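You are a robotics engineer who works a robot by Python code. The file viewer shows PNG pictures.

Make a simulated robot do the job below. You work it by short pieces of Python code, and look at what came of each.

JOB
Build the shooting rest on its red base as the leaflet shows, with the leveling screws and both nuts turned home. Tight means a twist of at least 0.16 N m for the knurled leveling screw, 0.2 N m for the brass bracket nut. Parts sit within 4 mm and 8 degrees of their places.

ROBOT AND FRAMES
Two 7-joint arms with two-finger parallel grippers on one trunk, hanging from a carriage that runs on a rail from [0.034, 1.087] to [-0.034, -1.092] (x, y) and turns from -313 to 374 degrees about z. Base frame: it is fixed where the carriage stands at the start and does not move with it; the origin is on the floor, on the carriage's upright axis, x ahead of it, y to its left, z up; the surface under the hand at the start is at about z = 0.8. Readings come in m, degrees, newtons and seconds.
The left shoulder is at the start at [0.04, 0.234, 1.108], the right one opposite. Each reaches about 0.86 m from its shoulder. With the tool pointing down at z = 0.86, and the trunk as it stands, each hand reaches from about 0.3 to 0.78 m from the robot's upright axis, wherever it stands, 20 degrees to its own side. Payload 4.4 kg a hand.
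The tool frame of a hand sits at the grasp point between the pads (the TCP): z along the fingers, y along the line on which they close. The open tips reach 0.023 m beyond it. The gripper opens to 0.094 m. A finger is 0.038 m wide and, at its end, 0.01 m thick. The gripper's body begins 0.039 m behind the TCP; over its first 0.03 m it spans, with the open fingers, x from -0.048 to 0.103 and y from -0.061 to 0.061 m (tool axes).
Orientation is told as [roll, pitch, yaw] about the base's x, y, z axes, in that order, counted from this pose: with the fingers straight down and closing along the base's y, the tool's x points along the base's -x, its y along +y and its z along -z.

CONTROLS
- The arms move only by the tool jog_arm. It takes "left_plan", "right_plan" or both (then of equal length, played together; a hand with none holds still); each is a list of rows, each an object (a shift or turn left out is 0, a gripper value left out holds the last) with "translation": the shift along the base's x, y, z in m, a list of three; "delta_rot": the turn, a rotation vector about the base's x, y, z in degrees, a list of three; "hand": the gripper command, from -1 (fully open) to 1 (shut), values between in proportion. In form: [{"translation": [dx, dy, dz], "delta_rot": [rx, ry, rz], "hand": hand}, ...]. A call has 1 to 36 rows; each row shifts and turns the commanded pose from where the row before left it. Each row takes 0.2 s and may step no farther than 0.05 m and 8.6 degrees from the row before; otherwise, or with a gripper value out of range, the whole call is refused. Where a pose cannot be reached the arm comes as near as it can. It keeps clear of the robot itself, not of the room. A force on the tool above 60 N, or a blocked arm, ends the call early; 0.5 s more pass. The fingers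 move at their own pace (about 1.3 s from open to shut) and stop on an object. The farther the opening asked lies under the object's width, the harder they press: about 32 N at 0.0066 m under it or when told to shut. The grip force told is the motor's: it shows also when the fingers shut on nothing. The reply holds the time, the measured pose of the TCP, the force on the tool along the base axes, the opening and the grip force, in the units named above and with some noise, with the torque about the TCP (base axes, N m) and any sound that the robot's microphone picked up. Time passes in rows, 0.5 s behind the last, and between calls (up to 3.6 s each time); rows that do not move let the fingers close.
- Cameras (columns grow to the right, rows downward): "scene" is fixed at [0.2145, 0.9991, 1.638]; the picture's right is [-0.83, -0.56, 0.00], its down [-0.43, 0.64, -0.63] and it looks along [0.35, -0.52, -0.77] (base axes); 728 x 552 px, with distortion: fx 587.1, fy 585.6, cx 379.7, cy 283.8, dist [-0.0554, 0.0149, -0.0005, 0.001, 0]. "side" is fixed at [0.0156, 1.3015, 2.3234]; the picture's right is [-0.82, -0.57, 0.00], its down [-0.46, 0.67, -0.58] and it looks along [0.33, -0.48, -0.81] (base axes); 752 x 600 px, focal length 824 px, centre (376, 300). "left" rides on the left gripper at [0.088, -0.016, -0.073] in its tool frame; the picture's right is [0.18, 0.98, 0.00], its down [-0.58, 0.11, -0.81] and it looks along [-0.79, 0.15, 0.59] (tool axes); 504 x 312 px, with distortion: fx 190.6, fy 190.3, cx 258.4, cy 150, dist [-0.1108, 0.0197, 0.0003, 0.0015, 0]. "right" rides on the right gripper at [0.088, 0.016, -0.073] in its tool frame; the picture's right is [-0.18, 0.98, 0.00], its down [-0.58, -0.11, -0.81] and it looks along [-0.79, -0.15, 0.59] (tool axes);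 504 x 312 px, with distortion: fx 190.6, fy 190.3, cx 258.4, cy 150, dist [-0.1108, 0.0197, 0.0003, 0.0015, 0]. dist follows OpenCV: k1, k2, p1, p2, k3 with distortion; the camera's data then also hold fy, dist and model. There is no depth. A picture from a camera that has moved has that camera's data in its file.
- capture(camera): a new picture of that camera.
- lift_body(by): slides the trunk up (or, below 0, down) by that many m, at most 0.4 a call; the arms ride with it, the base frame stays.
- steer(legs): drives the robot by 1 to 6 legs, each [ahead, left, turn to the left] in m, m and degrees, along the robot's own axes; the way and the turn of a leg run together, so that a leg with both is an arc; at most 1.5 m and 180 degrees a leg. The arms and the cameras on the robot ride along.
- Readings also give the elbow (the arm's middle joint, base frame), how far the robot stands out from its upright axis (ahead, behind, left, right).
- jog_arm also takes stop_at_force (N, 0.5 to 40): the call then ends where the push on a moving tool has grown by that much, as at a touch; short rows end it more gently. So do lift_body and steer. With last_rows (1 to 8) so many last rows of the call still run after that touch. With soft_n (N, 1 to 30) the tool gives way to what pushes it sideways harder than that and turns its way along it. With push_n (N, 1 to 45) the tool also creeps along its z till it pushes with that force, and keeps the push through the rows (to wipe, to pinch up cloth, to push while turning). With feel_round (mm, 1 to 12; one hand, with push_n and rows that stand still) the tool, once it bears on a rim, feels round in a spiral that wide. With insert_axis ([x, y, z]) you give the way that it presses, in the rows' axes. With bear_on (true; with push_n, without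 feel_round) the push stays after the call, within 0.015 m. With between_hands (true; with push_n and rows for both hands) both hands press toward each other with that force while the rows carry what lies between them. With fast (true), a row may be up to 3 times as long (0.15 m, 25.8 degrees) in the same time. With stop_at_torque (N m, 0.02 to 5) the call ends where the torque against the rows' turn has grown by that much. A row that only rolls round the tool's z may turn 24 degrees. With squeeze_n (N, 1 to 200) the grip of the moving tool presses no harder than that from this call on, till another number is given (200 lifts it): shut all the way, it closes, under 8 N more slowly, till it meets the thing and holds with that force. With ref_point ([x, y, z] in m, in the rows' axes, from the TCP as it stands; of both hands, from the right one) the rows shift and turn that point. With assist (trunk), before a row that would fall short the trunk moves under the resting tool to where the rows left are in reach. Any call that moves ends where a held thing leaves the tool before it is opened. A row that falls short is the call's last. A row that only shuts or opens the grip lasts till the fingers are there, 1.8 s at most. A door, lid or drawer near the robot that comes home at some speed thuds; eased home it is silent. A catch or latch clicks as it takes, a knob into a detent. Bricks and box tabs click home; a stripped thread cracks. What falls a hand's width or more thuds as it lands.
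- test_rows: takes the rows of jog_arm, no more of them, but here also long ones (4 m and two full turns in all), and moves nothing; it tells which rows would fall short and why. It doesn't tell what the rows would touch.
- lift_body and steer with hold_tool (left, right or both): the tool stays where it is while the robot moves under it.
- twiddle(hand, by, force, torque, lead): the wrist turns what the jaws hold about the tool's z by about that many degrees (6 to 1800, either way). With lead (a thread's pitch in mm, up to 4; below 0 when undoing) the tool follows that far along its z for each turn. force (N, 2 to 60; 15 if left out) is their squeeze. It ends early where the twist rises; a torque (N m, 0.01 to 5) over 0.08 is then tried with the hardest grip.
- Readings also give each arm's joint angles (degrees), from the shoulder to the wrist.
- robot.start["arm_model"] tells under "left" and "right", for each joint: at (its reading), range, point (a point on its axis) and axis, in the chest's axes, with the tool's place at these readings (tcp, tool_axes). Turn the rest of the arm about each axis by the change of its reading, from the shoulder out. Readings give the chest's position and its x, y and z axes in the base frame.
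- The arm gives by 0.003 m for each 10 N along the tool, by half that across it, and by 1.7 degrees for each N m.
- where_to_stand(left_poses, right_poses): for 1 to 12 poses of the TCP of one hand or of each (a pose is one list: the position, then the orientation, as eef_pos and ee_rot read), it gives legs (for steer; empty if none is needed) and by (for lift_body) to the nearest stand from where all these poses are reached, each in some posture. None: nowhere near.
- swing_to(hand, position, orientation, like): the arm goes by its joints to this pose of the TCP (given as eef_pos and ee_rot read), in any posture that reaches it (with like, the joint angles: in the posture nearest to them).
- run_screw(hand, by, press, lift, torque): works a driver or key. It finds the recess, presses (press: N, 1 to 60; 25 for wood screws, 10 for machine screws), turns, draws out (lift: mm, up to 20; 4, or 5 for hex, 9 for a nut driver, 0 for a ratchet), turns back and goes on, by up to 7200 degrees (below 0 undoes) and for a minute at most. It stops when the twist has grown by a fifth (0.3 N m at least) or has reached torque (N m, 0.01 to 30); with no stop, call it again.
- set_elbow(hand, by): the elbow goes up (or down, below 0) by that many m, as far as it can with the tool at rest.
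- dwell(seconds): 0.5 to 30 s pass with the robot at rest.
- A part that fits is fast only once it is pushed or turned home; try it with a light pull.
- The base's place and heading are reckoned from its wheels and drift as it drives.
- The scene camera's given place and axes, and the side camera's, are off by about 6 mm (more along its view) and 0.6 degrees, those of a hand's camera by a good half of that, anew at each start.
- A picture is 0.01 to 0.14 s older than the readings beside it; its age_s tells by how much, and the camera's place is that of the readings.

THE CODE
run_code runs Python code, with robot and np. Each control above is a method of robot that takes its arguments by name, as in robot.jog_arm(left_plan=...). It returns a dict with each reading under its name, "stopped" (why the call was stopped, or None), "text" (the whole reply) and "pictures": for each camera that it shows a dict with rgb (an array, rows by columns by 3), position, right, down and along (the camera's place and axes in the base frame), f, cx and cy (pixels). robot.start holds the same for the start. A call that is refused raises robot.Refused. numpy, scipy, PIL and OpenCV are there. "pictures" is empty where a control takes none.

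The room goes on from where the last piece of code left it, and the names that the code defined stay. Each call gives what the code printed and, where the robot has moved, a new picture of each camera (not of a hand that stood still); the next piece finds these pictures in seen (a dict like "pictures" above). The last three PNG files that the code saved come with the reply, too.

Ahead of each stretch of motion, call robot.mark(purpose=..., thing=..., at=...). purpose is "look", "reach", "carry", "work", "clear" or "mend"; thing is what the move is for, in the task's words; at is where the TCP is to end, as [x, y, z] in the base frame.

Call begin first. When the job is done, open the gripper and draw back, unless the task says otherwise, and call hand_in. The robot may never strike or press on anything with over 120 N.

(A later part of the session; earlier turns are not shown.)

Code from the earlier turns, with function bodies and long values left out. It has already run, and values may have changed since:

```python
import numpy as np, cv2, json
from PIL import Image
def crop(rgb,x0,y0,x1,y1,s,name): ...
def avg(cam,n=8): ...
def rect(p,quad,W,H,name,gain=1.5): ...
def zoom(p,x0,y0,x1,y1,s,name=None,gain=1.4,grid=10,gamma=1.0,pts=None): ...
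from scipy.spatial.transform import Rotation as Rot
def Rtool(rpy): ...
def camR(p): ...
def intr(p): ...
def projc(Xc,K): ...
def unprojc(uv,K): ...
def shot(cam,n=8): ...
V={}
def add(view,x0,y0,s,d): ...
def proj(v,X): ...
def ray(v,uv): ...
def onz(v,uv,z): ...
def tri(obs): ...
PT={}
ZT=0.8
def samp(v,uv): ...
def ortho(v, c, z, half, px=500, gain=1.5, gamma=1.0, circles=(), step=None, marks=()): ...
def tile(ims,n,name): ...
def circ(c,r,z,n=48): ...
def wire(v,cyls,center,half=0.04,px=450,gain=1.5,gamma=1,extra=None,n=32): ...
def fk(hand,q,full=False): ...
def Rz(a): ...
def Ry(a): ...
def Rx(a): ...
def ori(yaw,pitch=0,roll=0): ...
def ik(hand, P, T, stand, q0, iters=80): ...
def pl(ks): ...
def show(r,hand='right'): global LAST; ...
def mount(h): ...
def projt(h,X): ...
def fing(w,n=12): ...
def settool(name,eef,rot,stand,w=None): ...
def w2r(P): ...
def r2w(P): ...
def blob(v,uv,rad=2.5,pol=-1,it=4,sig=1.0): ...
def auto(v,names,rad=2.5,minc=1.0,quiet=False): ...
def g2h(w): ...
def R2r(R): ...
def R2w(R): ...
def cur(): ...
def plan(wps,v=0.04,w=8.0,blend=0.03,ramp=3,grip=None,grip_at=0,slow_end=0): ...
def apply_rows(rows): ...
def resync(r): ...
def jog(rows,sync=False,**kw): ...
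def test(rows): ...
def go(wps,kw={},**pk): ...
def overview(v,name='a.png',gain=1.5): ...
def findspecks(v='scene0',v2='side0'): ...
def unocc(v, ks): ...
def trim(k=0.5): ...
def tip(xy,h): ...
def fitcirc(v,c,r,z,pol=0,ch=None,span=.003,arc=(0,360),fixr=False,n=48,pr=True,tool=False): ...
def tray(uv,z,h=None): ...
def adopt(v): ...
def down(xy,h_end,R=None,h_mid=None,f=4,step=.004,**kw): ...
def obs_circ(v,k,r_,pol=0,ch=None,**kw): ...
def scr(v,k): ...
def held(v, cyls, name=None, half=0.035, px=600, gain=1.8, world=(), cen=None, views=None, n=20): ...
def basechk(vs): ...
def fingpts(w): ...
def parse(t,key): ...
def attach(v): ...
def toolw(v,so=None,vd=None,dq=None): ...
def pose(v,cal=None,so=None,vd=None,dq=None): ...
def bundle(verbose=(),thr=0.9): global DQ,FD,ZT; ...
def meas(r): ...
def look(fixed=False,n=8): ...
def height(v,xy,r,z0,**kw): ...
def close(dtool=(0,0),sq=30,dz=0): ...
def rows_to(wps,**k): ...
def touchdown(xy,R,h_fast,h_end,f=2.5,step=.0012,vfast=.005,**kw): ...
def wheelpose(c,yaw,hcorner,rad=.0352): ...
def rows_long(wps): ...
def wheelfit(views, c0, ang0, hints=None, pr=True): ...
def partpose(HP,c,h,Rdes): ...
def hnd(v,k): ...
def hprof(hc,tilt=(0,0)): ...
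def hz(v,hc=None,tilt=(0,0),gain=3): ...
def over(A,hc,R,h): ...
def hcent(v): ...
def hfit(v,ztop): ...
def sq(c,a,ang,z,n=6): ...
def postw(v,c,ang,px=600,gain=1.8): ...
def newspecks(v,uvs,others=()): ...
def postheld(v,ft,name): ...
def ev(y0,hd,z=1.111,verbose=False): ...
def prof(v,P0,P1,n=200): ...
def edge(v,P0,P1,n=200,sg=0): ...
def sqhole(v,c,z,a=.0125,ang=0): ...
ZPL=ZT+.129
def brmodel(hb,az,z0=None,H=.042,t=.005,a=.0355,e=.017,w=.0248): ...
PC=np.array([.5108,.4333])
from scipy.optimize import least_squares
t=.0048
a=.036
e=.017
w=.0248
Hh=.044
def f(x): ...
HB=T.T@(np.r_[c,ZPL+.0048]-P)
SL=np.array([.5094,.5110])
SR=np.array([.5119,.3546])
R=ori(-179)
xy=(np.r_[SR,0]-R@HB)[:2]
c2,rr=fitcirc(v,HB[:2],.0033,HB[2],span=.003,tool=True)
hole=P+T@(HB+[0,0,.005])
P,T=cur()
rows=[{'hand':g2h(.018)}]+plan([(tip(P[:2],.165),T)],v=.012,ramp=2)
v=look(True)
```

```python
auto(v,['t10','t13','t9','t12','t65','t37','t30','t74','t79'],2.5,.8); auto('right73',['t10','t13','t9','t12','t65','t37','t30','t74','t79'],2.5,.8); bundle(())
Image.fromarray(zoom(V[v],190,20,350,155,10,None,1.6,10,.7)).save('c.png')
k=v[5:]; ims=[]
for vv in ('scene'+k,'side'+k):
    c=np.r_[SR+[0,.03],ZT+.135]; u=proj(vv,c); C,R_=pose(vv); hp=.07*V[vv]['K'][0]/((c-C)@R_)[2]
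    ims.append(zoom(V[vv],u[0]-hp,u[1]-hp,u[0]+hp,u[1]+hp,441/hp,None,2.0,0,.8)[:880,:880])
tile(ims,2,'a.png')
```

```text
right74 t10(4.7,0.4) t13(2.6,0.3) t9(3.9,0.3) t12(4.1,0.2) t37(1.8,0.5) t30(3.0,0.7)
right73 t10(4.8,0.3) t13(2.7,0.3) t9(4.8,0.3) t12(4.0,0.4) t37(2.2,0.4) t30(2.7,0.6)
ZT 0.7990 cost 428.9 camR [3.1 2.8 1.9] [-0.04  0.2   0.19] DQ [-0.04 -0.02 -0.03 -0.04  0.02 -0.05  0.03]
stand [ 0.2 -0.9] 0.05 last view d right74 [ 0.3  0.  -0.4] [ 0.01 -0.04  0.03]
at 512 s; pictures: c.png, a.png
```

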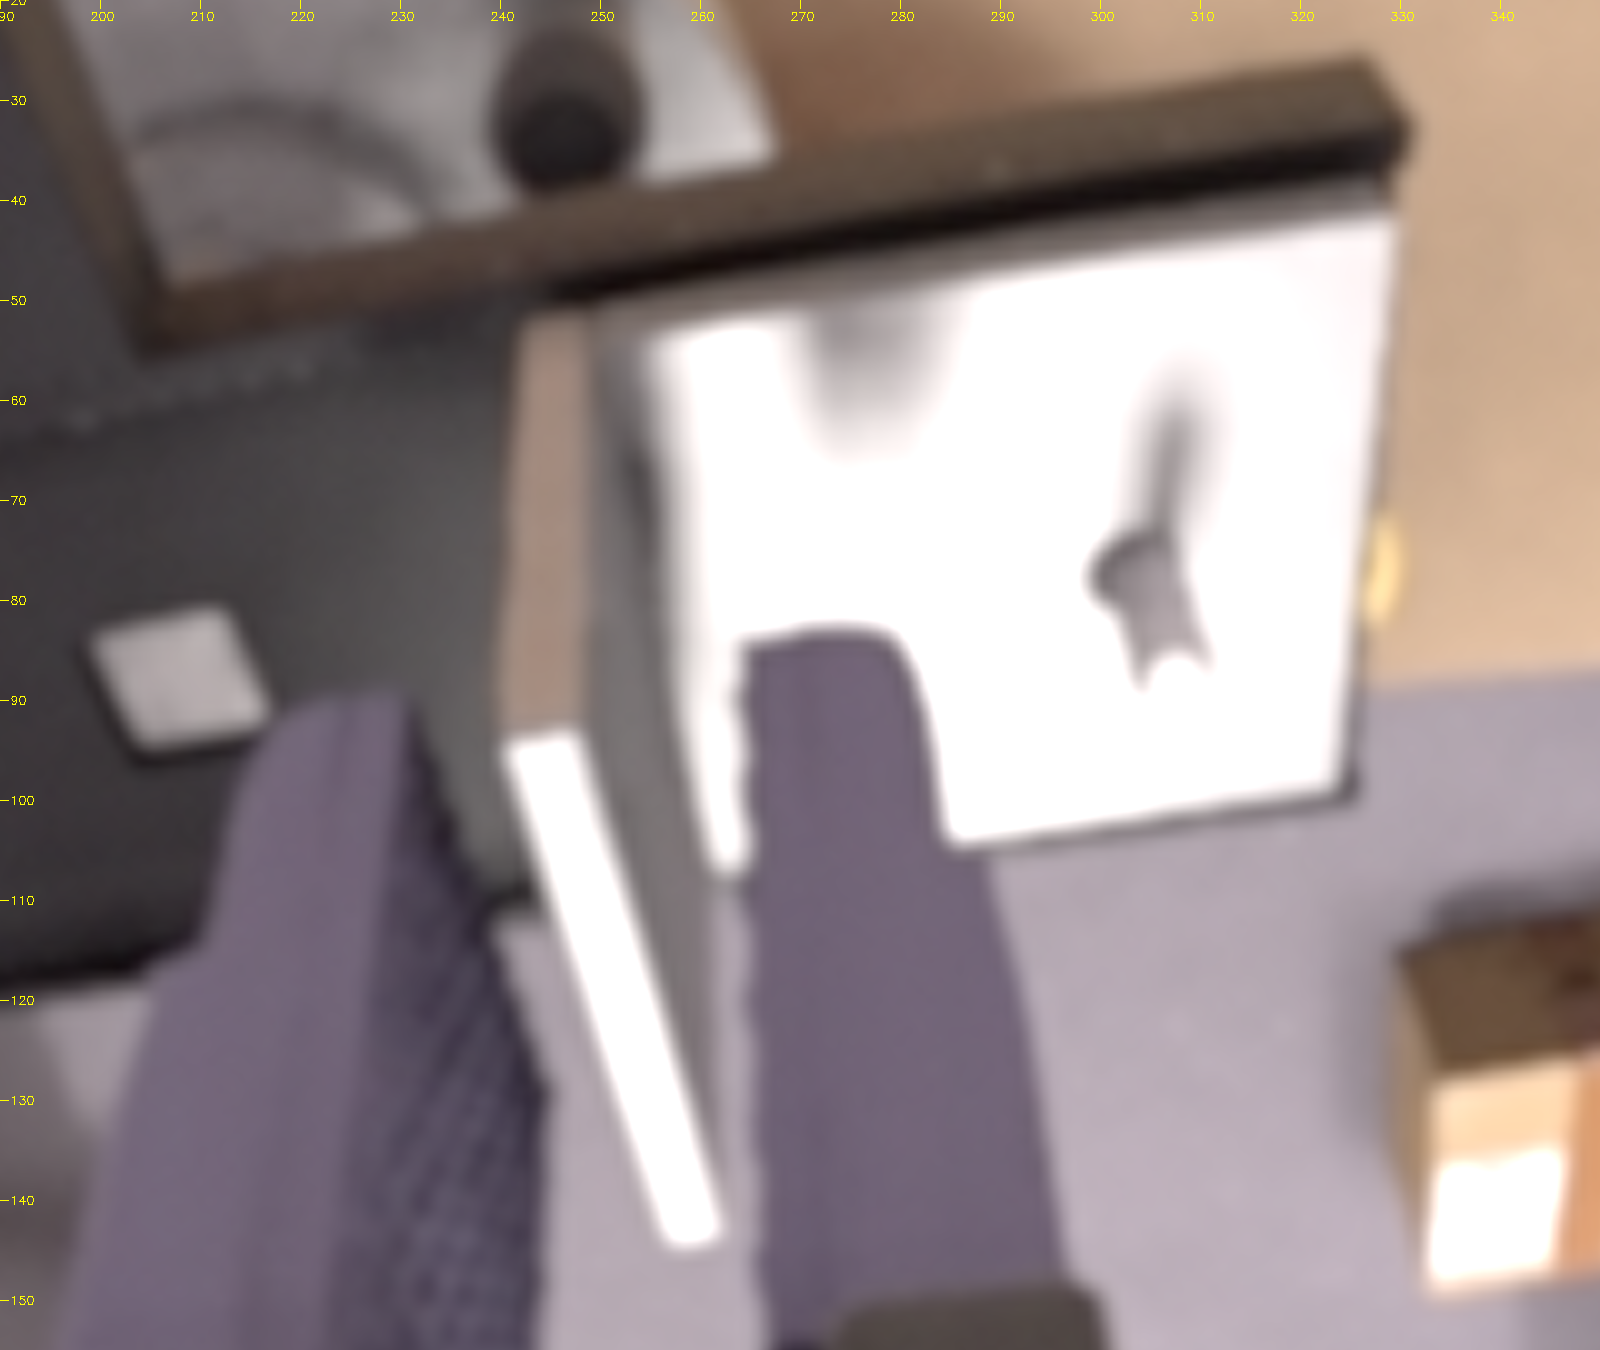

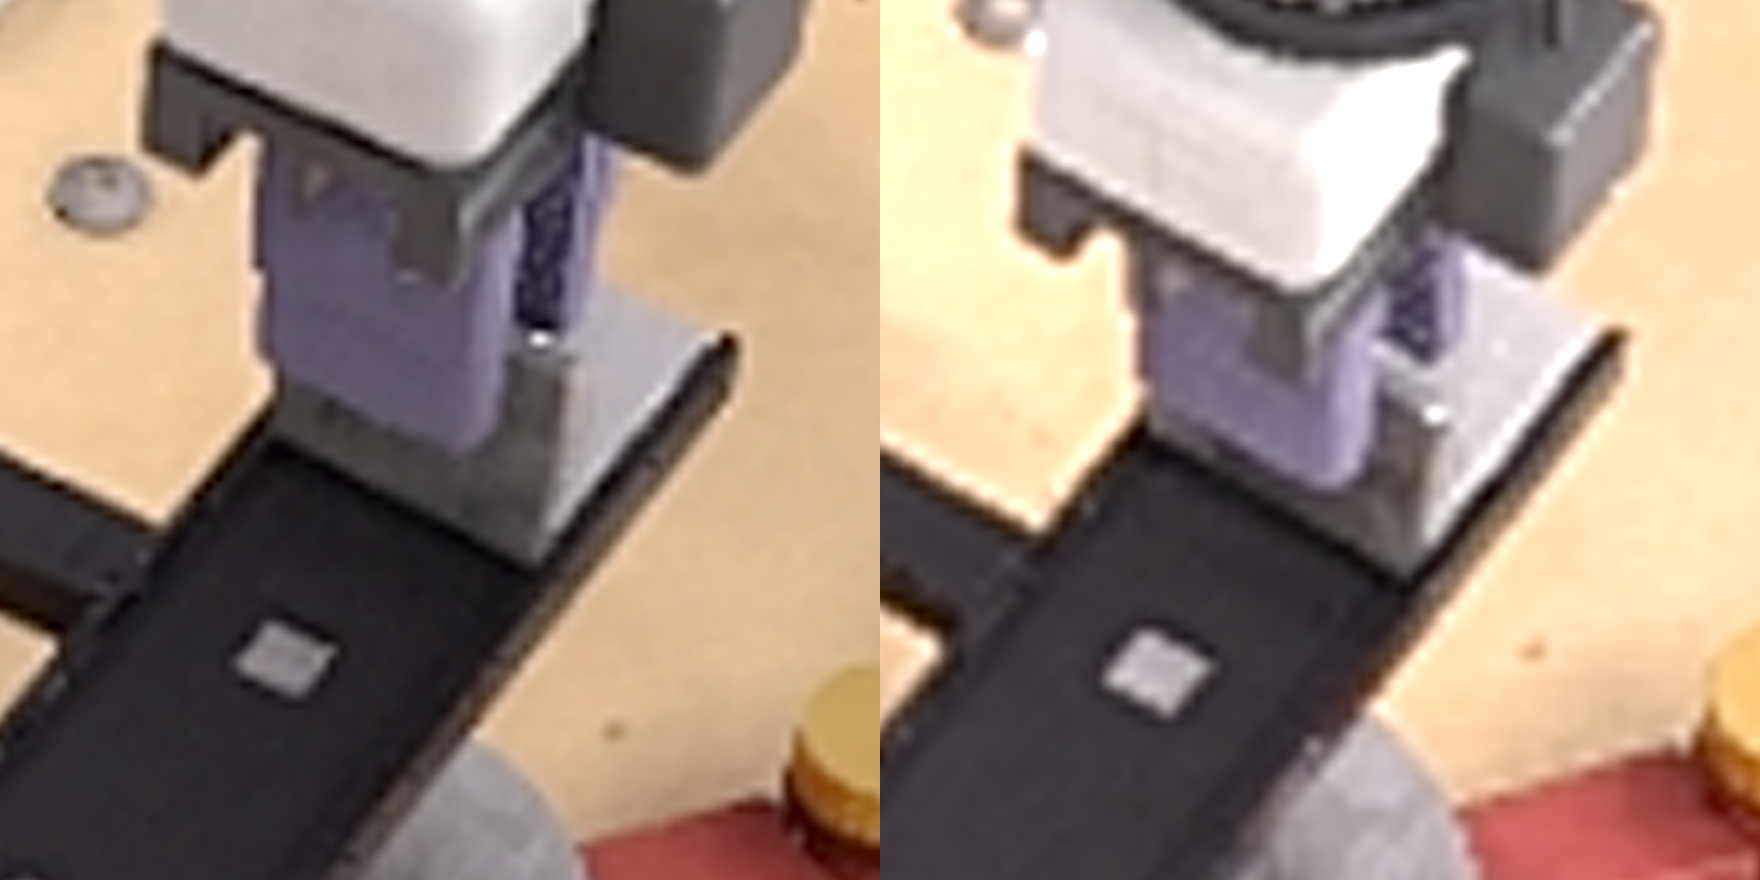

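```python
def fitpose(obs,x0):
    def f(x):
        Rb=Rot.from_rotvec(x[3:]).as_matrix(); return np.concatenate([(proj(vv,np.array(M_)@Rb.T+x[:3])-np.array(u_)).ravel() for vv,M_,u_ in obs])
    s=least_squares(f,x0); print('pos',s.x[:2].round(4),'h %.1f'%((s.x[2]-ZT)*1e3),'rot',np.degrees(s.x[3:]).round(2),'res',s.fun.round(1)); return s.x
cv=lambda L:np.array(L)/10+[190,20]-.5
Mb=[[-w,-e,t],[w,a+t,Hh],[w,a,Hh],[-w,a+t,Hh],[-w,a,Hh],[0,0,t]]
xb=fitpose([(v,Mb,cv([[1336,790],[507,742],[577,733],[664,1248],[722,1240],[1131,572]]))],[.512,.355,ZPL,0,0,0])
Rb=Rot.from_rotvec(xb[3:]).as_matrix(); print('near corner px',(proj(v,Rb@[w,-e,t]+xb[:3])+.5-[190,20])*10)
Image.fromarray(np.hstack([zoom(V[vv],60,20,360,155,3,None,2.2,0,.7) for vv in ('right72',v)])).save('c.png')
for vv in ('right69','right72','right74'):
    print(vv,[ (edge(vv,(.490,y,ZPL+.004),(.470,y,ZPL+.004),sg=1)[0].round(4)) for y in (.44,.47,.50)])
print(toolw('right69')[0],toolw('right73')[0])
```

```text
pos [0.5133 0.3558] h 131.2 rot [ 0.04 -3.91  0.15] res [-0.4  0.  -0.9  0.2  0.7 -0.2 -0.1 -0.1  0.4 -0.   0.3  0.1]
near corner px [1400.14764061  223.07850098]
right69 [np.float64(0.4741), np.float64(0.4805), np.float64(0.4829)]
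right72 [np.float64(0.4819), np.float64(0.4822), np.float64(0.4809)]
right74 [np.float64(0.4856), np.float64(0.4815), np.float64(0.4812)]
[0.51160469 0.41488069 0.96473276] [0.51300828 0.39308381 0.96572392]
at 512 s; pictures: c.png
```

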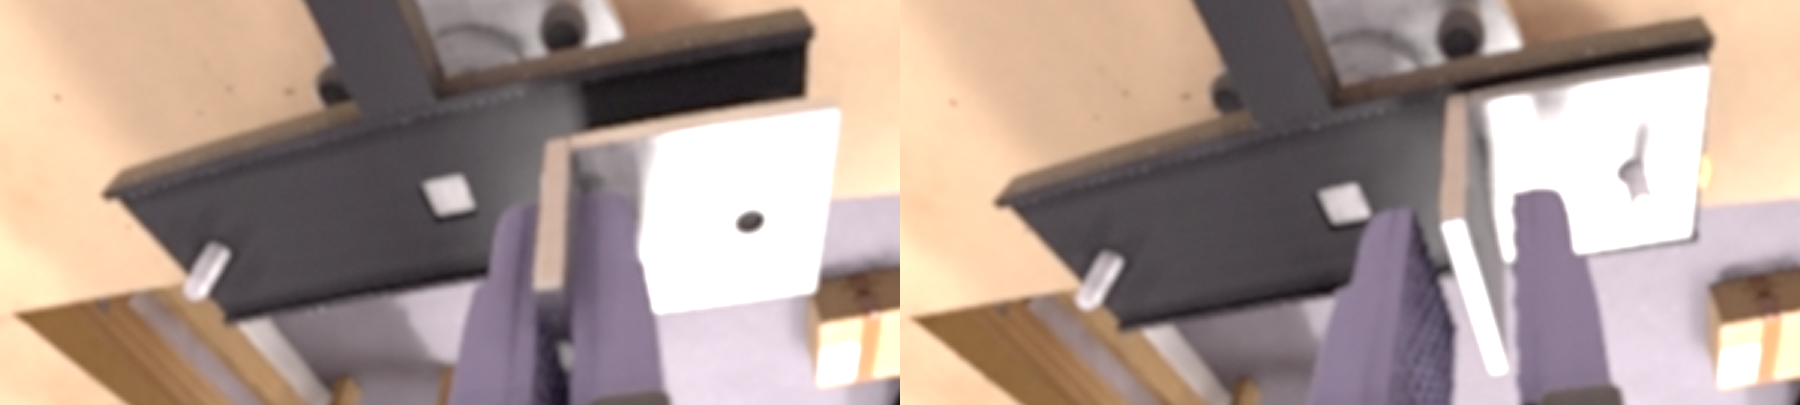

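```python
def platefit(vv,x0=None,show=True):
    pass
ims=[wire(vv,[(SL,.003,ZPL+.001,ZPL+.021)],np.r_[SL,ZPL+.01],.016,440,1.6,1,None,16) for vv in ('right72','right74','scene71','scene74')]
ims+=[wire(vv,[((.5836,.4335),.0044,None,ZPL-.001)],np.r_[.5836,.4335,ZPL],.016,440,4,1,None,16) for vv in ('scene71','scene74','side71','side74')]
tile(ims,4,'a.png')
Image.fromarray(np.hstack([ortho(vv,(.511,.433),ZPL+.004,.11,900,2.5,.8) for vv in ('right72','right74')])).save('b.png')
```

```text
at 512 s; pictures: a.png, b.png
```

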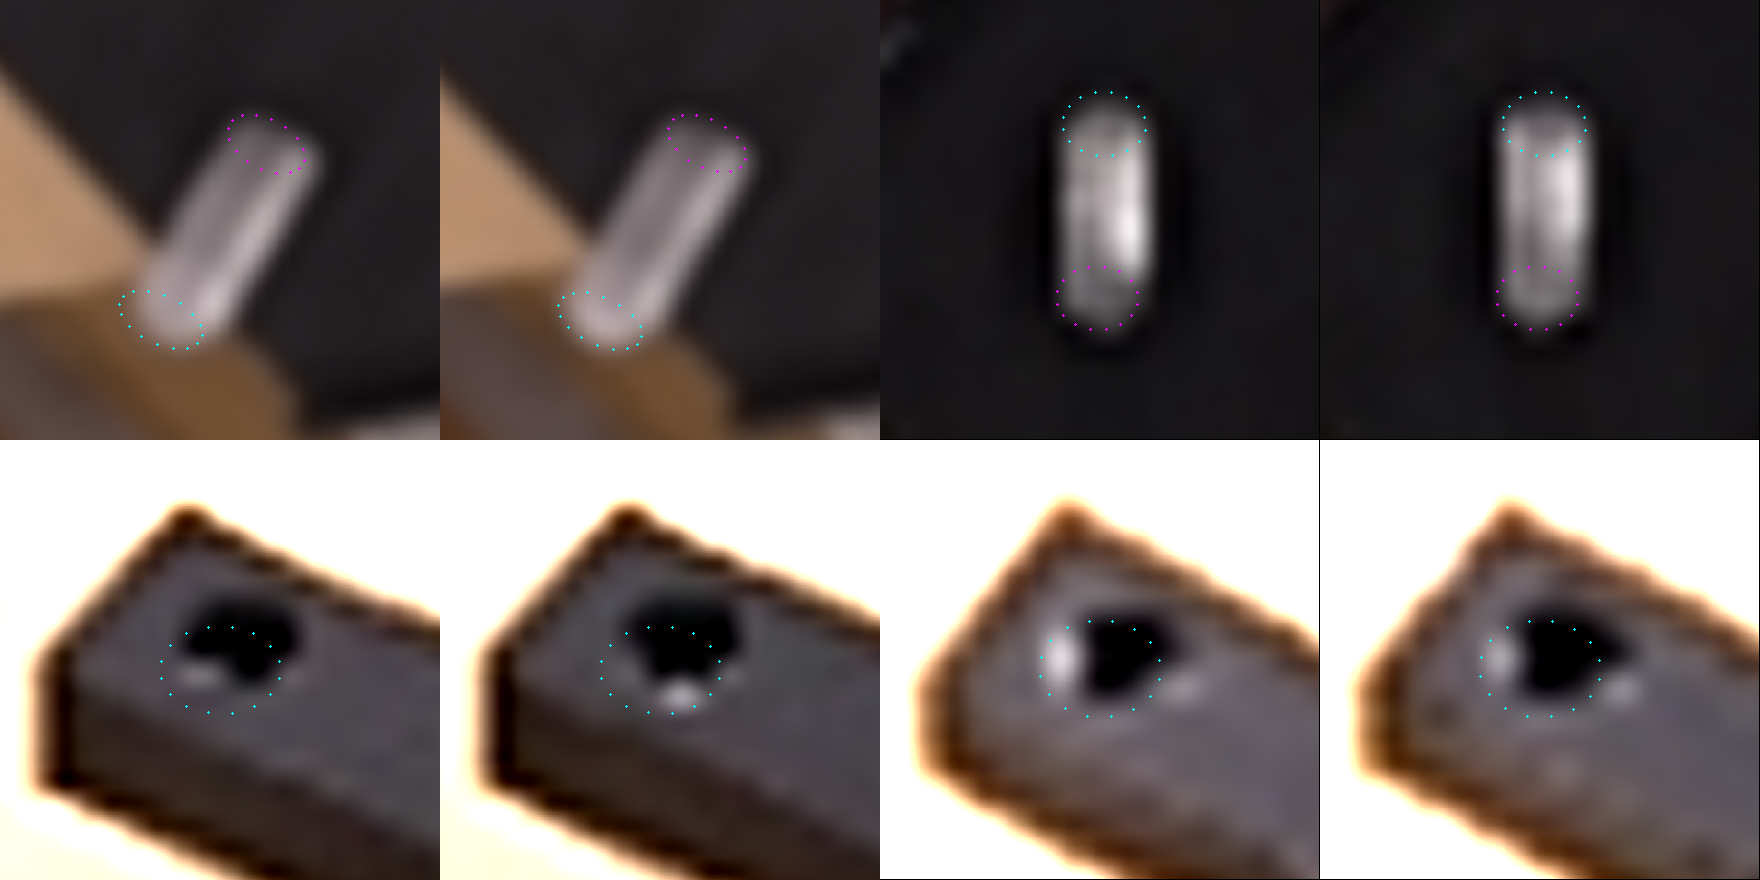

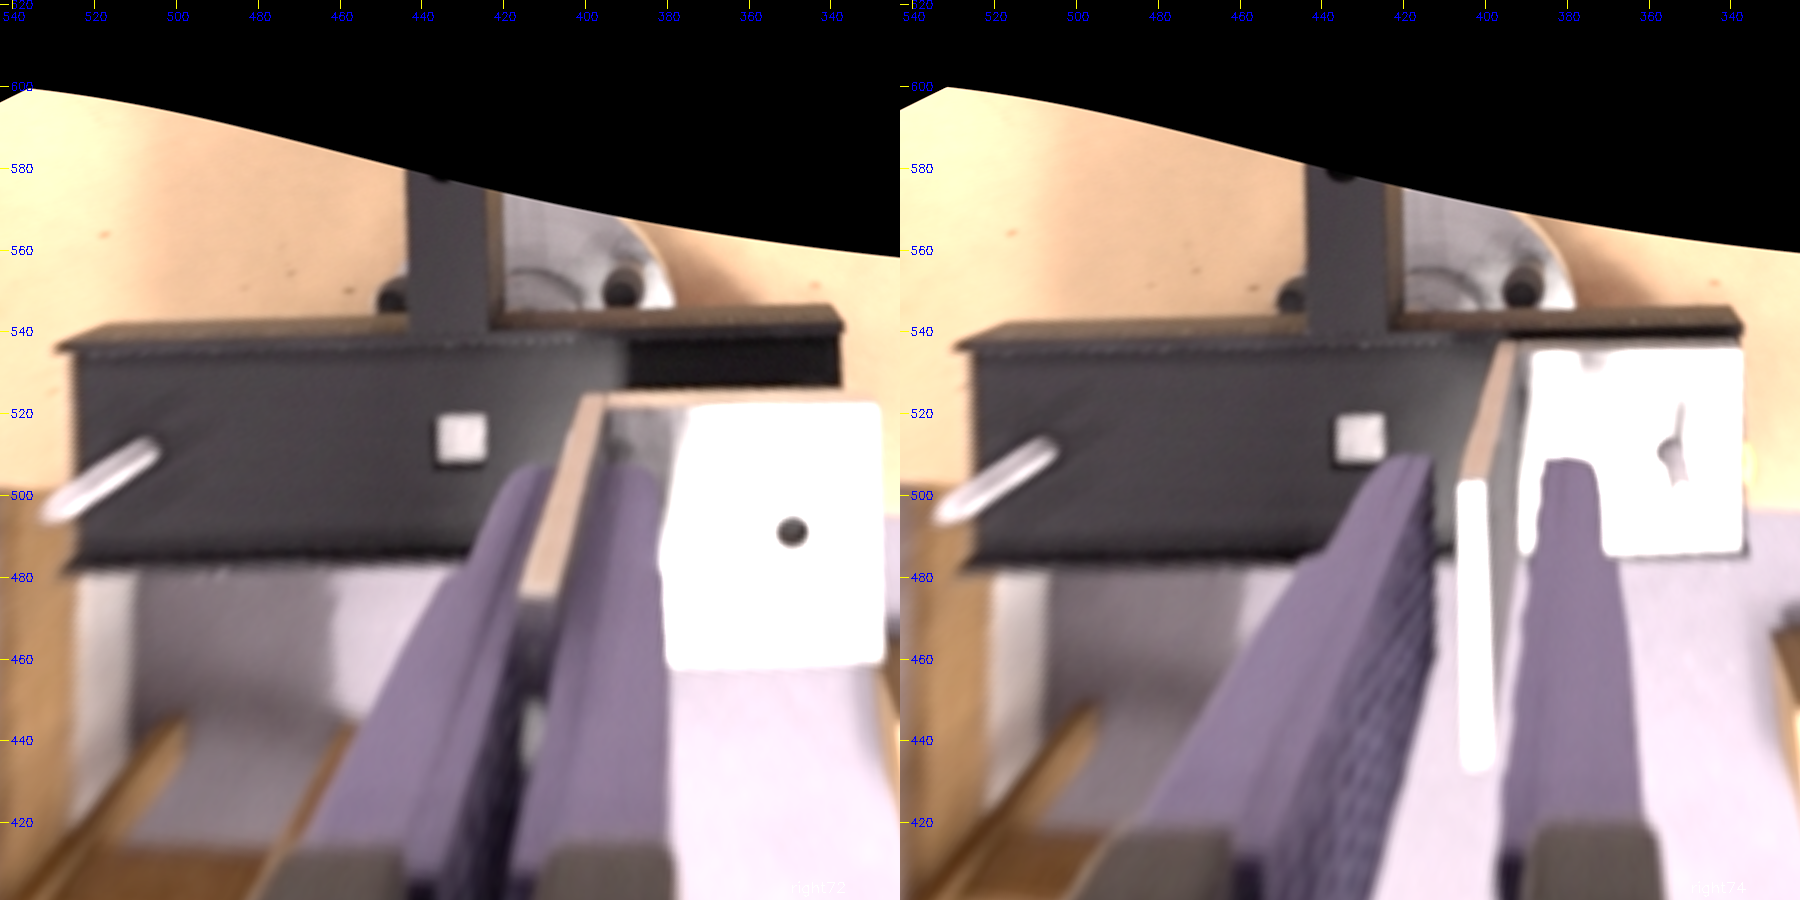

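```python
adopt(v); P,T=cur(); R=ori(-178.6)
up=(Rb@[0,a+t/2,.028]+xb[:3])[:2]; print(up,P)
xy=up+.0003*R[:2,1]
robot.mark(purpose='mend',thing='L bracket',at=tip(xy,.152).tolist())
rows=plan([(tip(xy,.152),R)],v=.007,ramp=1)+[{'hand':1.0}]+[{'translation':[-.0006,0,0]}]*2+[{'translation':[0,0,0]}]
r=jog(rows); v1=look()
r=jog([{'hand':g2h(.018)}]); v=look(True)
Image.fromarray(np.hstack([zoom(V[vv],210,30,370,180,5.5,None,1.3,10,.8) for vv in (v1,v)])).save('c.png')
```

```text
[0.51129305 0.3941378 ] [0.51267068 0.39282389 0.98755714]
time_s: 514.9 | eef_pos: [0.5088, 0.3948, 0.9753] | ee_rot: [-0.1, 0.0, -178.5] | contact_force: [-0.1, -1.3, -0.5] | moment: [-0.03, 0.02, 0.0] | gripper_width: 0.0043 | finger_force: 32.4 | joint angles: [94.8, 72.8, -89.9, 127.6, -86.1, 92.7, 76.1] | right joints allow a turn about the tool's z of: [90.0, -240.0] | robot x, y, heading: [0.0159, 0.5497, 23.0] | chest position: [0.0169, 0.5504, 1.1074]
   meas-cmd mm [-0.9  0.7  0.9] deg [0.12 0.07 0.1 ] world [0.5092 0.3945 0.9749] tip h 152.9
view right75
time_s: 515.7 | eef_pos: [0.5088, 0.3948, 0.9753] | ee_rot: [-0.1, 0.0, -178.5] | contact_force: [-0.9, -0.6, 0.6] | mean force: [0.2, -0.28, -0.22] | moment: [0.03, -0.03, 0.0] | gripper_width: 0.0183 | finger_force: 0.1 | joint angles: [94.8, 72.8, -89.9, 127.6, -86.1, 92.7, 76.1] | right joints allow a turn about the tool's z of: [90.0, -240.0] | robot x, y, heading: [0.0159, 0.5497, 23.0] | chest position: [0.0169, 0.5505, 1.1074]
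   meas-cmd mm [-0.9  0.7  0.9] deg [0.12 0.07 0.1 ] world [0.5092 0.3945 0.9749] tip h 152.9
view right76
at 516 s; pictures: scene, right, side, c.png
```

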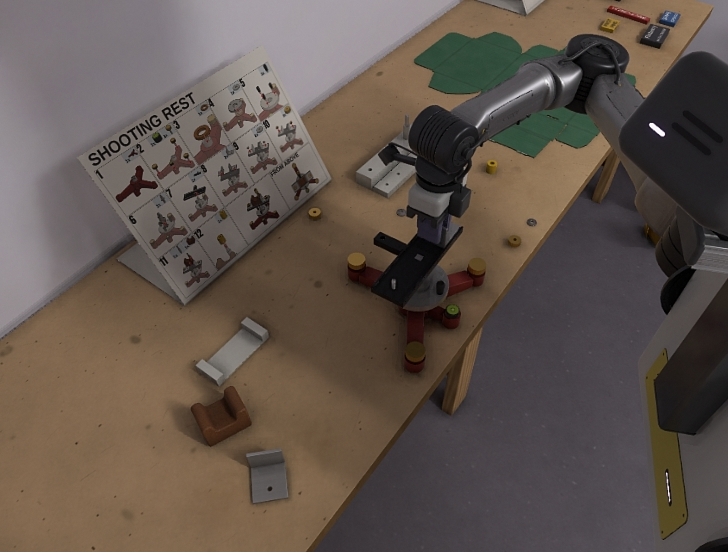

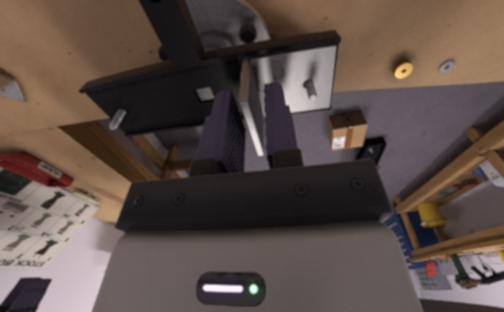

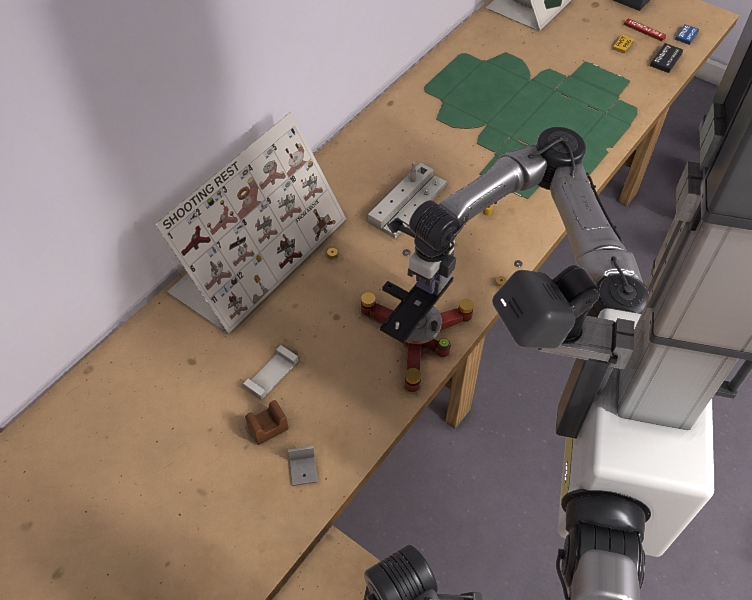

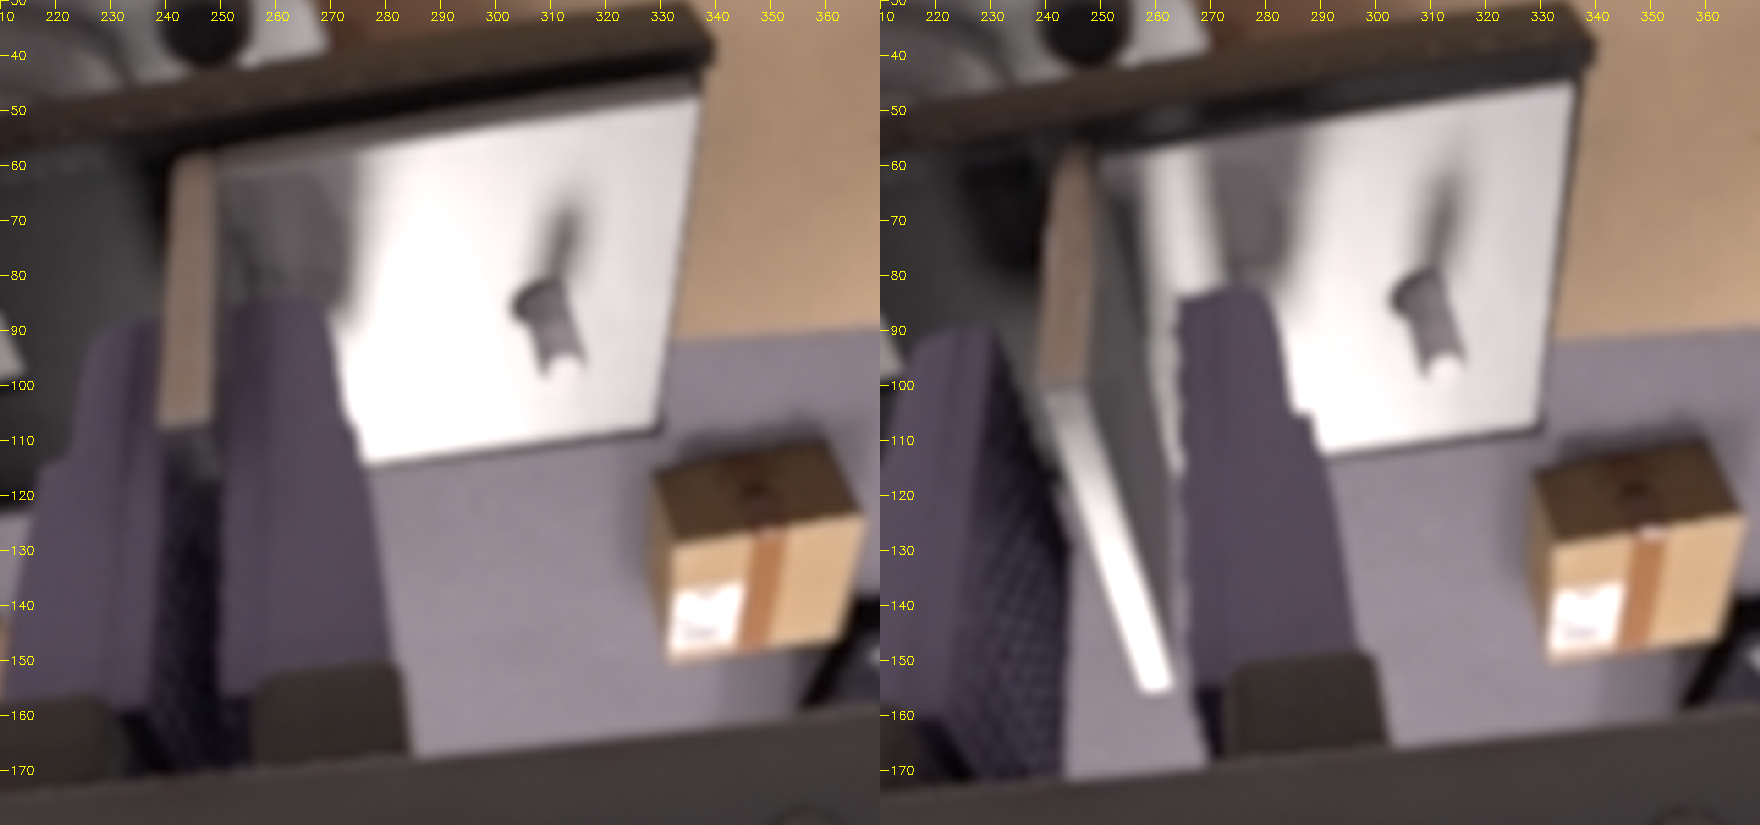

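```python
auto(v,['t10','t13','t9','t12','t65','t37','t30','t74','t79'],2.5,.8); bundle(())
cv2_=lambda L:(np.array(L)-[880,0])/5.5+[210,30]-.5
xb=fitpose([(v,[[w,-e,t],[-w,-e,t],[w,a+t,Hh],[w,a,Hh],[-w,a+t,Hh],[-w,a,Hh]],cv2_([[1574,83],[1537,423],[1036,393],[1088,388],[1141,693],[1174,689]]))],[.512,.355,ZPL,0,0,0])
for vv in ('scene57','side57'): obs_circ(vv,'br2',.0033,span=.002)
adopt(v); P,T=cur()
az2=-46.3; U2=np.array([np.cos(np.radians(az2)),np.sin(np.radians(az2))]); hb2=np.array([.5072,.8333]); R=ori(az2)
xy=hb2+.0383*U2
assert abs(np.degrees(xb[4]))<2
robot.mark(purpose='reach',thing='second L bracket',at=tip(xy,.014).tolist())
rows=plan([(tip(P[:2],.195),T),(tip((.52,.60),.195),ori(-115)),(tip(xy,.12),ori(-50)),(tip(xy,.058),R)],v=.04,blend=[.015,.06,.04],grip=.068,grip_at=.25); print(len(rows)); r=jog(rows)
v=look(True); overview(v,'ov.png',1.3)
```

```text
right76 t10(5.2,0.8) t13(3.0,0.8) t9(4.9,0.8) t12(3.9,0.7) t37(2.0,0.9) t30(2.9,1.4)
ZT 0.7991 cost 431.9 camR [3.1 2.8 1.9] [-0.04  0.2   0.19] DQ [-0.04 -0.03 -0.03 -0.04  0.02 -0.05  0.04]
stand [ 0.3 -0.9] 0.06 last view d right76 [ 0.6 -0.2 -0.4] [-0.02 -0.08  0.02]
pos [0.5129 0.3559] h 130.2 rot [ 0.21 -1.01  1.71] res [ 0.3  0.3 -0.4 -0.2 -0.2  0.2 -0.2 -0.4 -0.1  0.   0.7  0. ]
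scene57 circle [0.507  0.8333] r 3.20 mad 0.10
side57 circle [0.5069 0.8333] r 3.06 mad 0.19
21
time_s: 520.5 | eef_pos: [0.5352, 0.8074, 0.8801] | ee_rot: [0.0, -0.1, -46.6] | contact_force: [-0.3, 0.5, -1.0] | moment: [0.03, -0.02, 0.01] | gripper_width: 0.0675 | finger_force: 0.0 | joint angles: [83.9, 6.6, -92.1, 71.8, -94.9, 85.5, -45.1] | right joints allow a turn about the tool's z of: [220.0, -120.0] | robot x, y, heading: [0.0159, 0.5497, 23.0] | chest position: [0.0172, 0.5499, 1.111]
   meas-cmd mm [ 1.4  1.5 -0.5] deg [-0.07 -0.03 -0.29] world [0.5351 0.8071 0.8796] tip h 57.5
view right77
at 520 s; pictures: scene, right, side, ov.png
```

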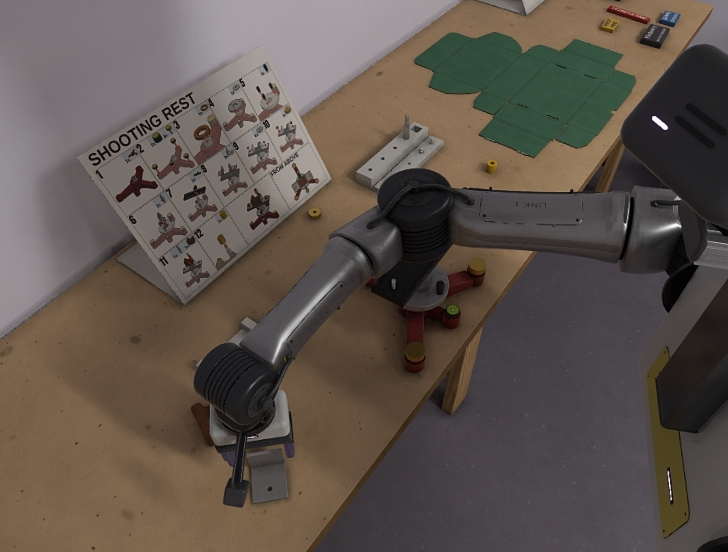

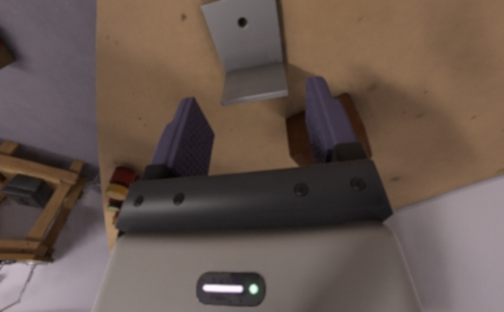

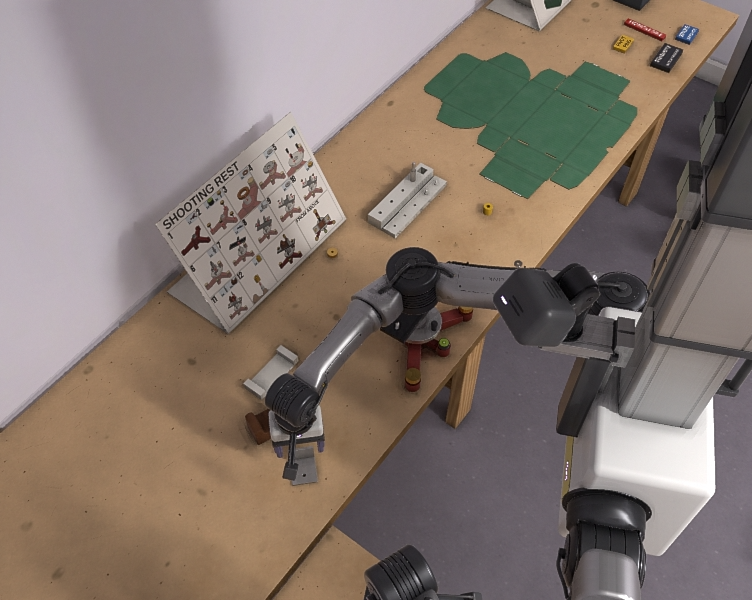

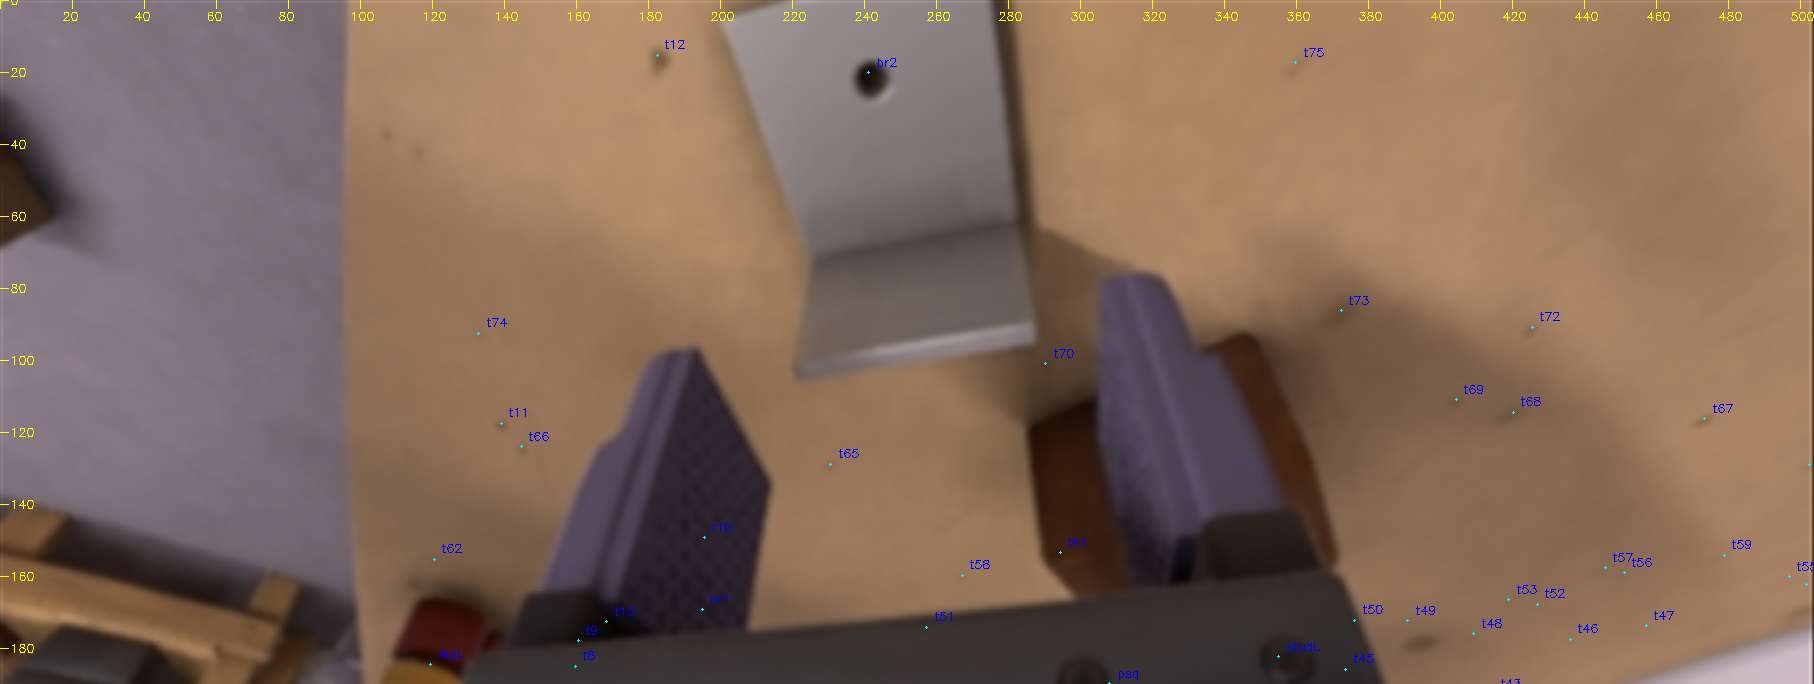

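```python
auto(v,['t12','t75','t73','t72','t69','t68','t67','t11','t66','t65'],2.8,.8); obs_circ(v,'br2',.0033,span=.002); bundle(('br2',))
def bredges(vv,c,az,z):
    U_=np.array([np.cos(np.radians(az)),np.sin(np.radians(az)),0]); W_=np.array([-U_[1],U_[0],0]); O=np.r_[c[:2],z]; out=[]
    us=np.linspace(-.008,.028,7)
    for s in (1,-1):
        ws=[(edge(vv,O+U_*u+W_*s*.022,O+U_*u+W_*s*.028,60,0)-O)@W_ for u in us]; p=np.polyfit(us,ws,1); out.append((np.degrees(p[0]).round(2),(p[1]*1e3).round(2),(np.std(np.polyval(p,us)-ws)*1e3).round(2)))
    return out
for vv in (v,'scene57','side57'): print(vv,bredges(vv,PT['br2'],az2,ZT+.0048))
X=brmodel(PT['br2'],az2,H=.044,t=.0048,a=.036)
tile([wire(vv,[(PT['br2'][:2],.0033,None,ZT+.005)],np.r_[PT['br2'][:2]+.015*U2,ZT+.018],.045,880,1.5,1,X,12) for vv in (v,'scene57')],2,'a.png')
```

```text
right77 t12(11.7,1.5) t75(2.9,1.7) t73(2.4,1.3) t72(4.0,1.1) t69(2.6,0.8) t68(2.6,1.0) t67(4.5,0.9) t11(4.7,0.8) t66(3.1,0.8) t65(2.2,0.7)
right77 circle [0.508  0.8326] r 3.17 mad 0.10
ZT 0.7990 cost 437.7 camR [3.1 2.8 1.9] [-0.04  0.2   0.19] DQ [-0.04 -0.03 -0.03 -0.04  0.02 -0.05  0.04]
stand [ 0.1 -1.1] 0.07 last view d right77 [-0.5  0.5 -0.2] [0.06 0.02 0.05]
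br2 [0.5071 0.8332 0.8036] h=4.6
right77 [(np.float64(0.69), np.float64(24.93), np.float64(0.03)), (np.float64(1.13), np.float64(-24.87), np.float64(0.52))]
scene57 [(np.float64(0.33), np.float64(25.33), np.float64(0.36)), (np.float64(0.62), np.float64(-24.46), np.float64(0.38))]
side57 [(np.float64(0.4), np.float64(24.8), np.float64(0.39)), (np.float64(1.49), np.float64(-25.14), np.float64(0.55))]
at 520 s; pictures: a.png
```

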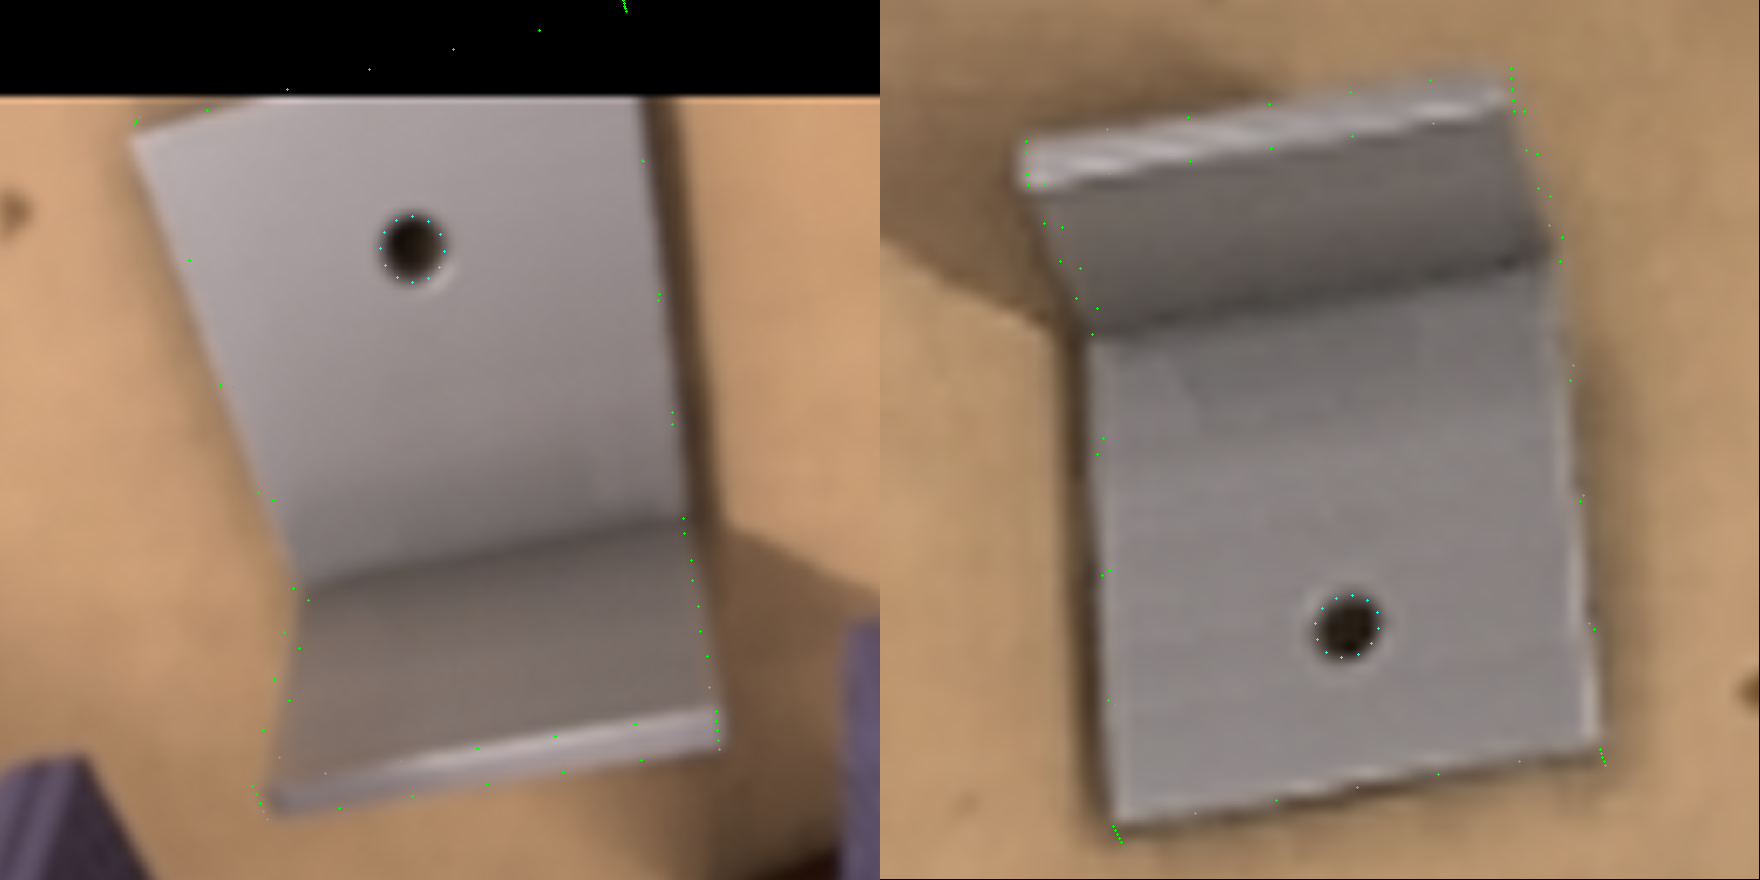

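```python
az2=-45.6; U2=np.array([np.cos(np.radians(az2)),np.sin(np.radians(az2))]); hb2=PT['br2'][:2]; R=ori(az2)
adopt(v); xy=hb2+.0383*U2+.0004*R[:2,1]
r=go([(tip(xy,.045),R),(tip(xy,.010),R)],v=.011,blend=.005,ramp=2)
r=close(sq=200); v=look(True)
auto(v,['t12','t75','t73','t72','t69','t68','t67','t11','t66','t65'],2.8,.8); bundle(())
c,rr=fitcirc(v,hb2,.0033,ZT+.0048,span=.002); P,T=toolw(v); HB=T.T@(np.r_[c,ZT+.0048]-P); yw=np.degrees(np.arctan2(-T[1,0],-T[0,0])); print('hole in tool',HB,'tool yaw',yw)
print(bredges(v,c,yw,ZT+.0048))
X=brmodel(c,yw,H=.044,t=.0048,a=.036)
tile([wire(vv,[(c,.0033,None,ZT+.0046)],np.r_[c+.015*U2,ZT+.012],.045,880,1.7,1,X,12) for vv in (v,'scene'+v[5:])],2,'a.png')
```

```text
time_s: 522.0 | eef_pos: [0.5342, 0.8065, 0.8325] | ee_rot: [0.0, -0.1, -45.5] | contact_force: [0.1, -0.1, -0.5] | moment: [0.04, 0.01, -0.03] | gripper_width: 0.0675 | finger_force: 0.1 | joint angles: [80.2, 6.0, -94.2, 69.8, -97.4, 81.9, -47.0] | right joints allow a turn about the tool's z of: [220.0, -120.0] | robot x, y, heading: [0.0159, 0.5497, 23.0] | chest position: [0.0171, 0.5499, 1.111]
   meas-cmd mm [-0.3  0.  -0.1] deg [-0.07 -0.03  0.12] world [0.5338 0.8062 0.832 ] tip h 9.9
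time_s: 523.3 | eef_pos: [0.5342, 0.8064, 0.8322] | ee_rot: [0.0, -0.2, -45.4] | contact_force: [0.9, -0.3, -0.2] | mean force: [-0.06, -0.21, -0.08] | moment: [0.0, 0.01, 0.0] | gripper_width: 0.0492 | finger_force: 31.0 | joint angles: [80.2, 6.0, -94.2, 69.8, -97.4, 81.9, -47.0] | right joints allow a turn about the tool's z of: [220.0, -120.0] | robot x, y, heading: [0.0159, 0.5497, 23.0] | chest position: [0.0171, 0.5499, 1.111]
   meas-cmd mm [-0.3 -0.1 -0.4] deg [-0.14 -0.1   0.22] world [0.5338 0.8061 0.8317] tip h 9.6
view right78
right78 t12(12.0,0.3) t75(2.9,0.7) t73(2.8,0.6) t72(3.5,0.2) t69(2.2,0.2) t68(2.7,0.3) t67(3.7,0.5) t11(4.8,0.3) t66(3.4,0.4) t65(1.7,0.4)
ZT 0.7991 cost 442.4 camR [3.1 2.8 1.9] [-0.03  0.2   0.19] DQ [-0.04 -0.03 -0.03 -0.04  0.02 -0.05  0.04]
stand [ 0.1 -1. ] 0.06 last view d right78 [-0.  0. -0.] [ 0.06 -0.01 -0.09]
right78 circle [0.507  0.8331] r 3.32 mad 0.12
hole in tool [ 0.03871493 -0.00010166  0.02779035] tool yaw -45.40966946206645
[(np.float64(0.66), np.float64(24.83), np.float64(0.22)), (np.float64(-1.49), np.float64(-25.34), np.float64(0.29))]
at 523 s; pictures: scene, right, side, a.png
```

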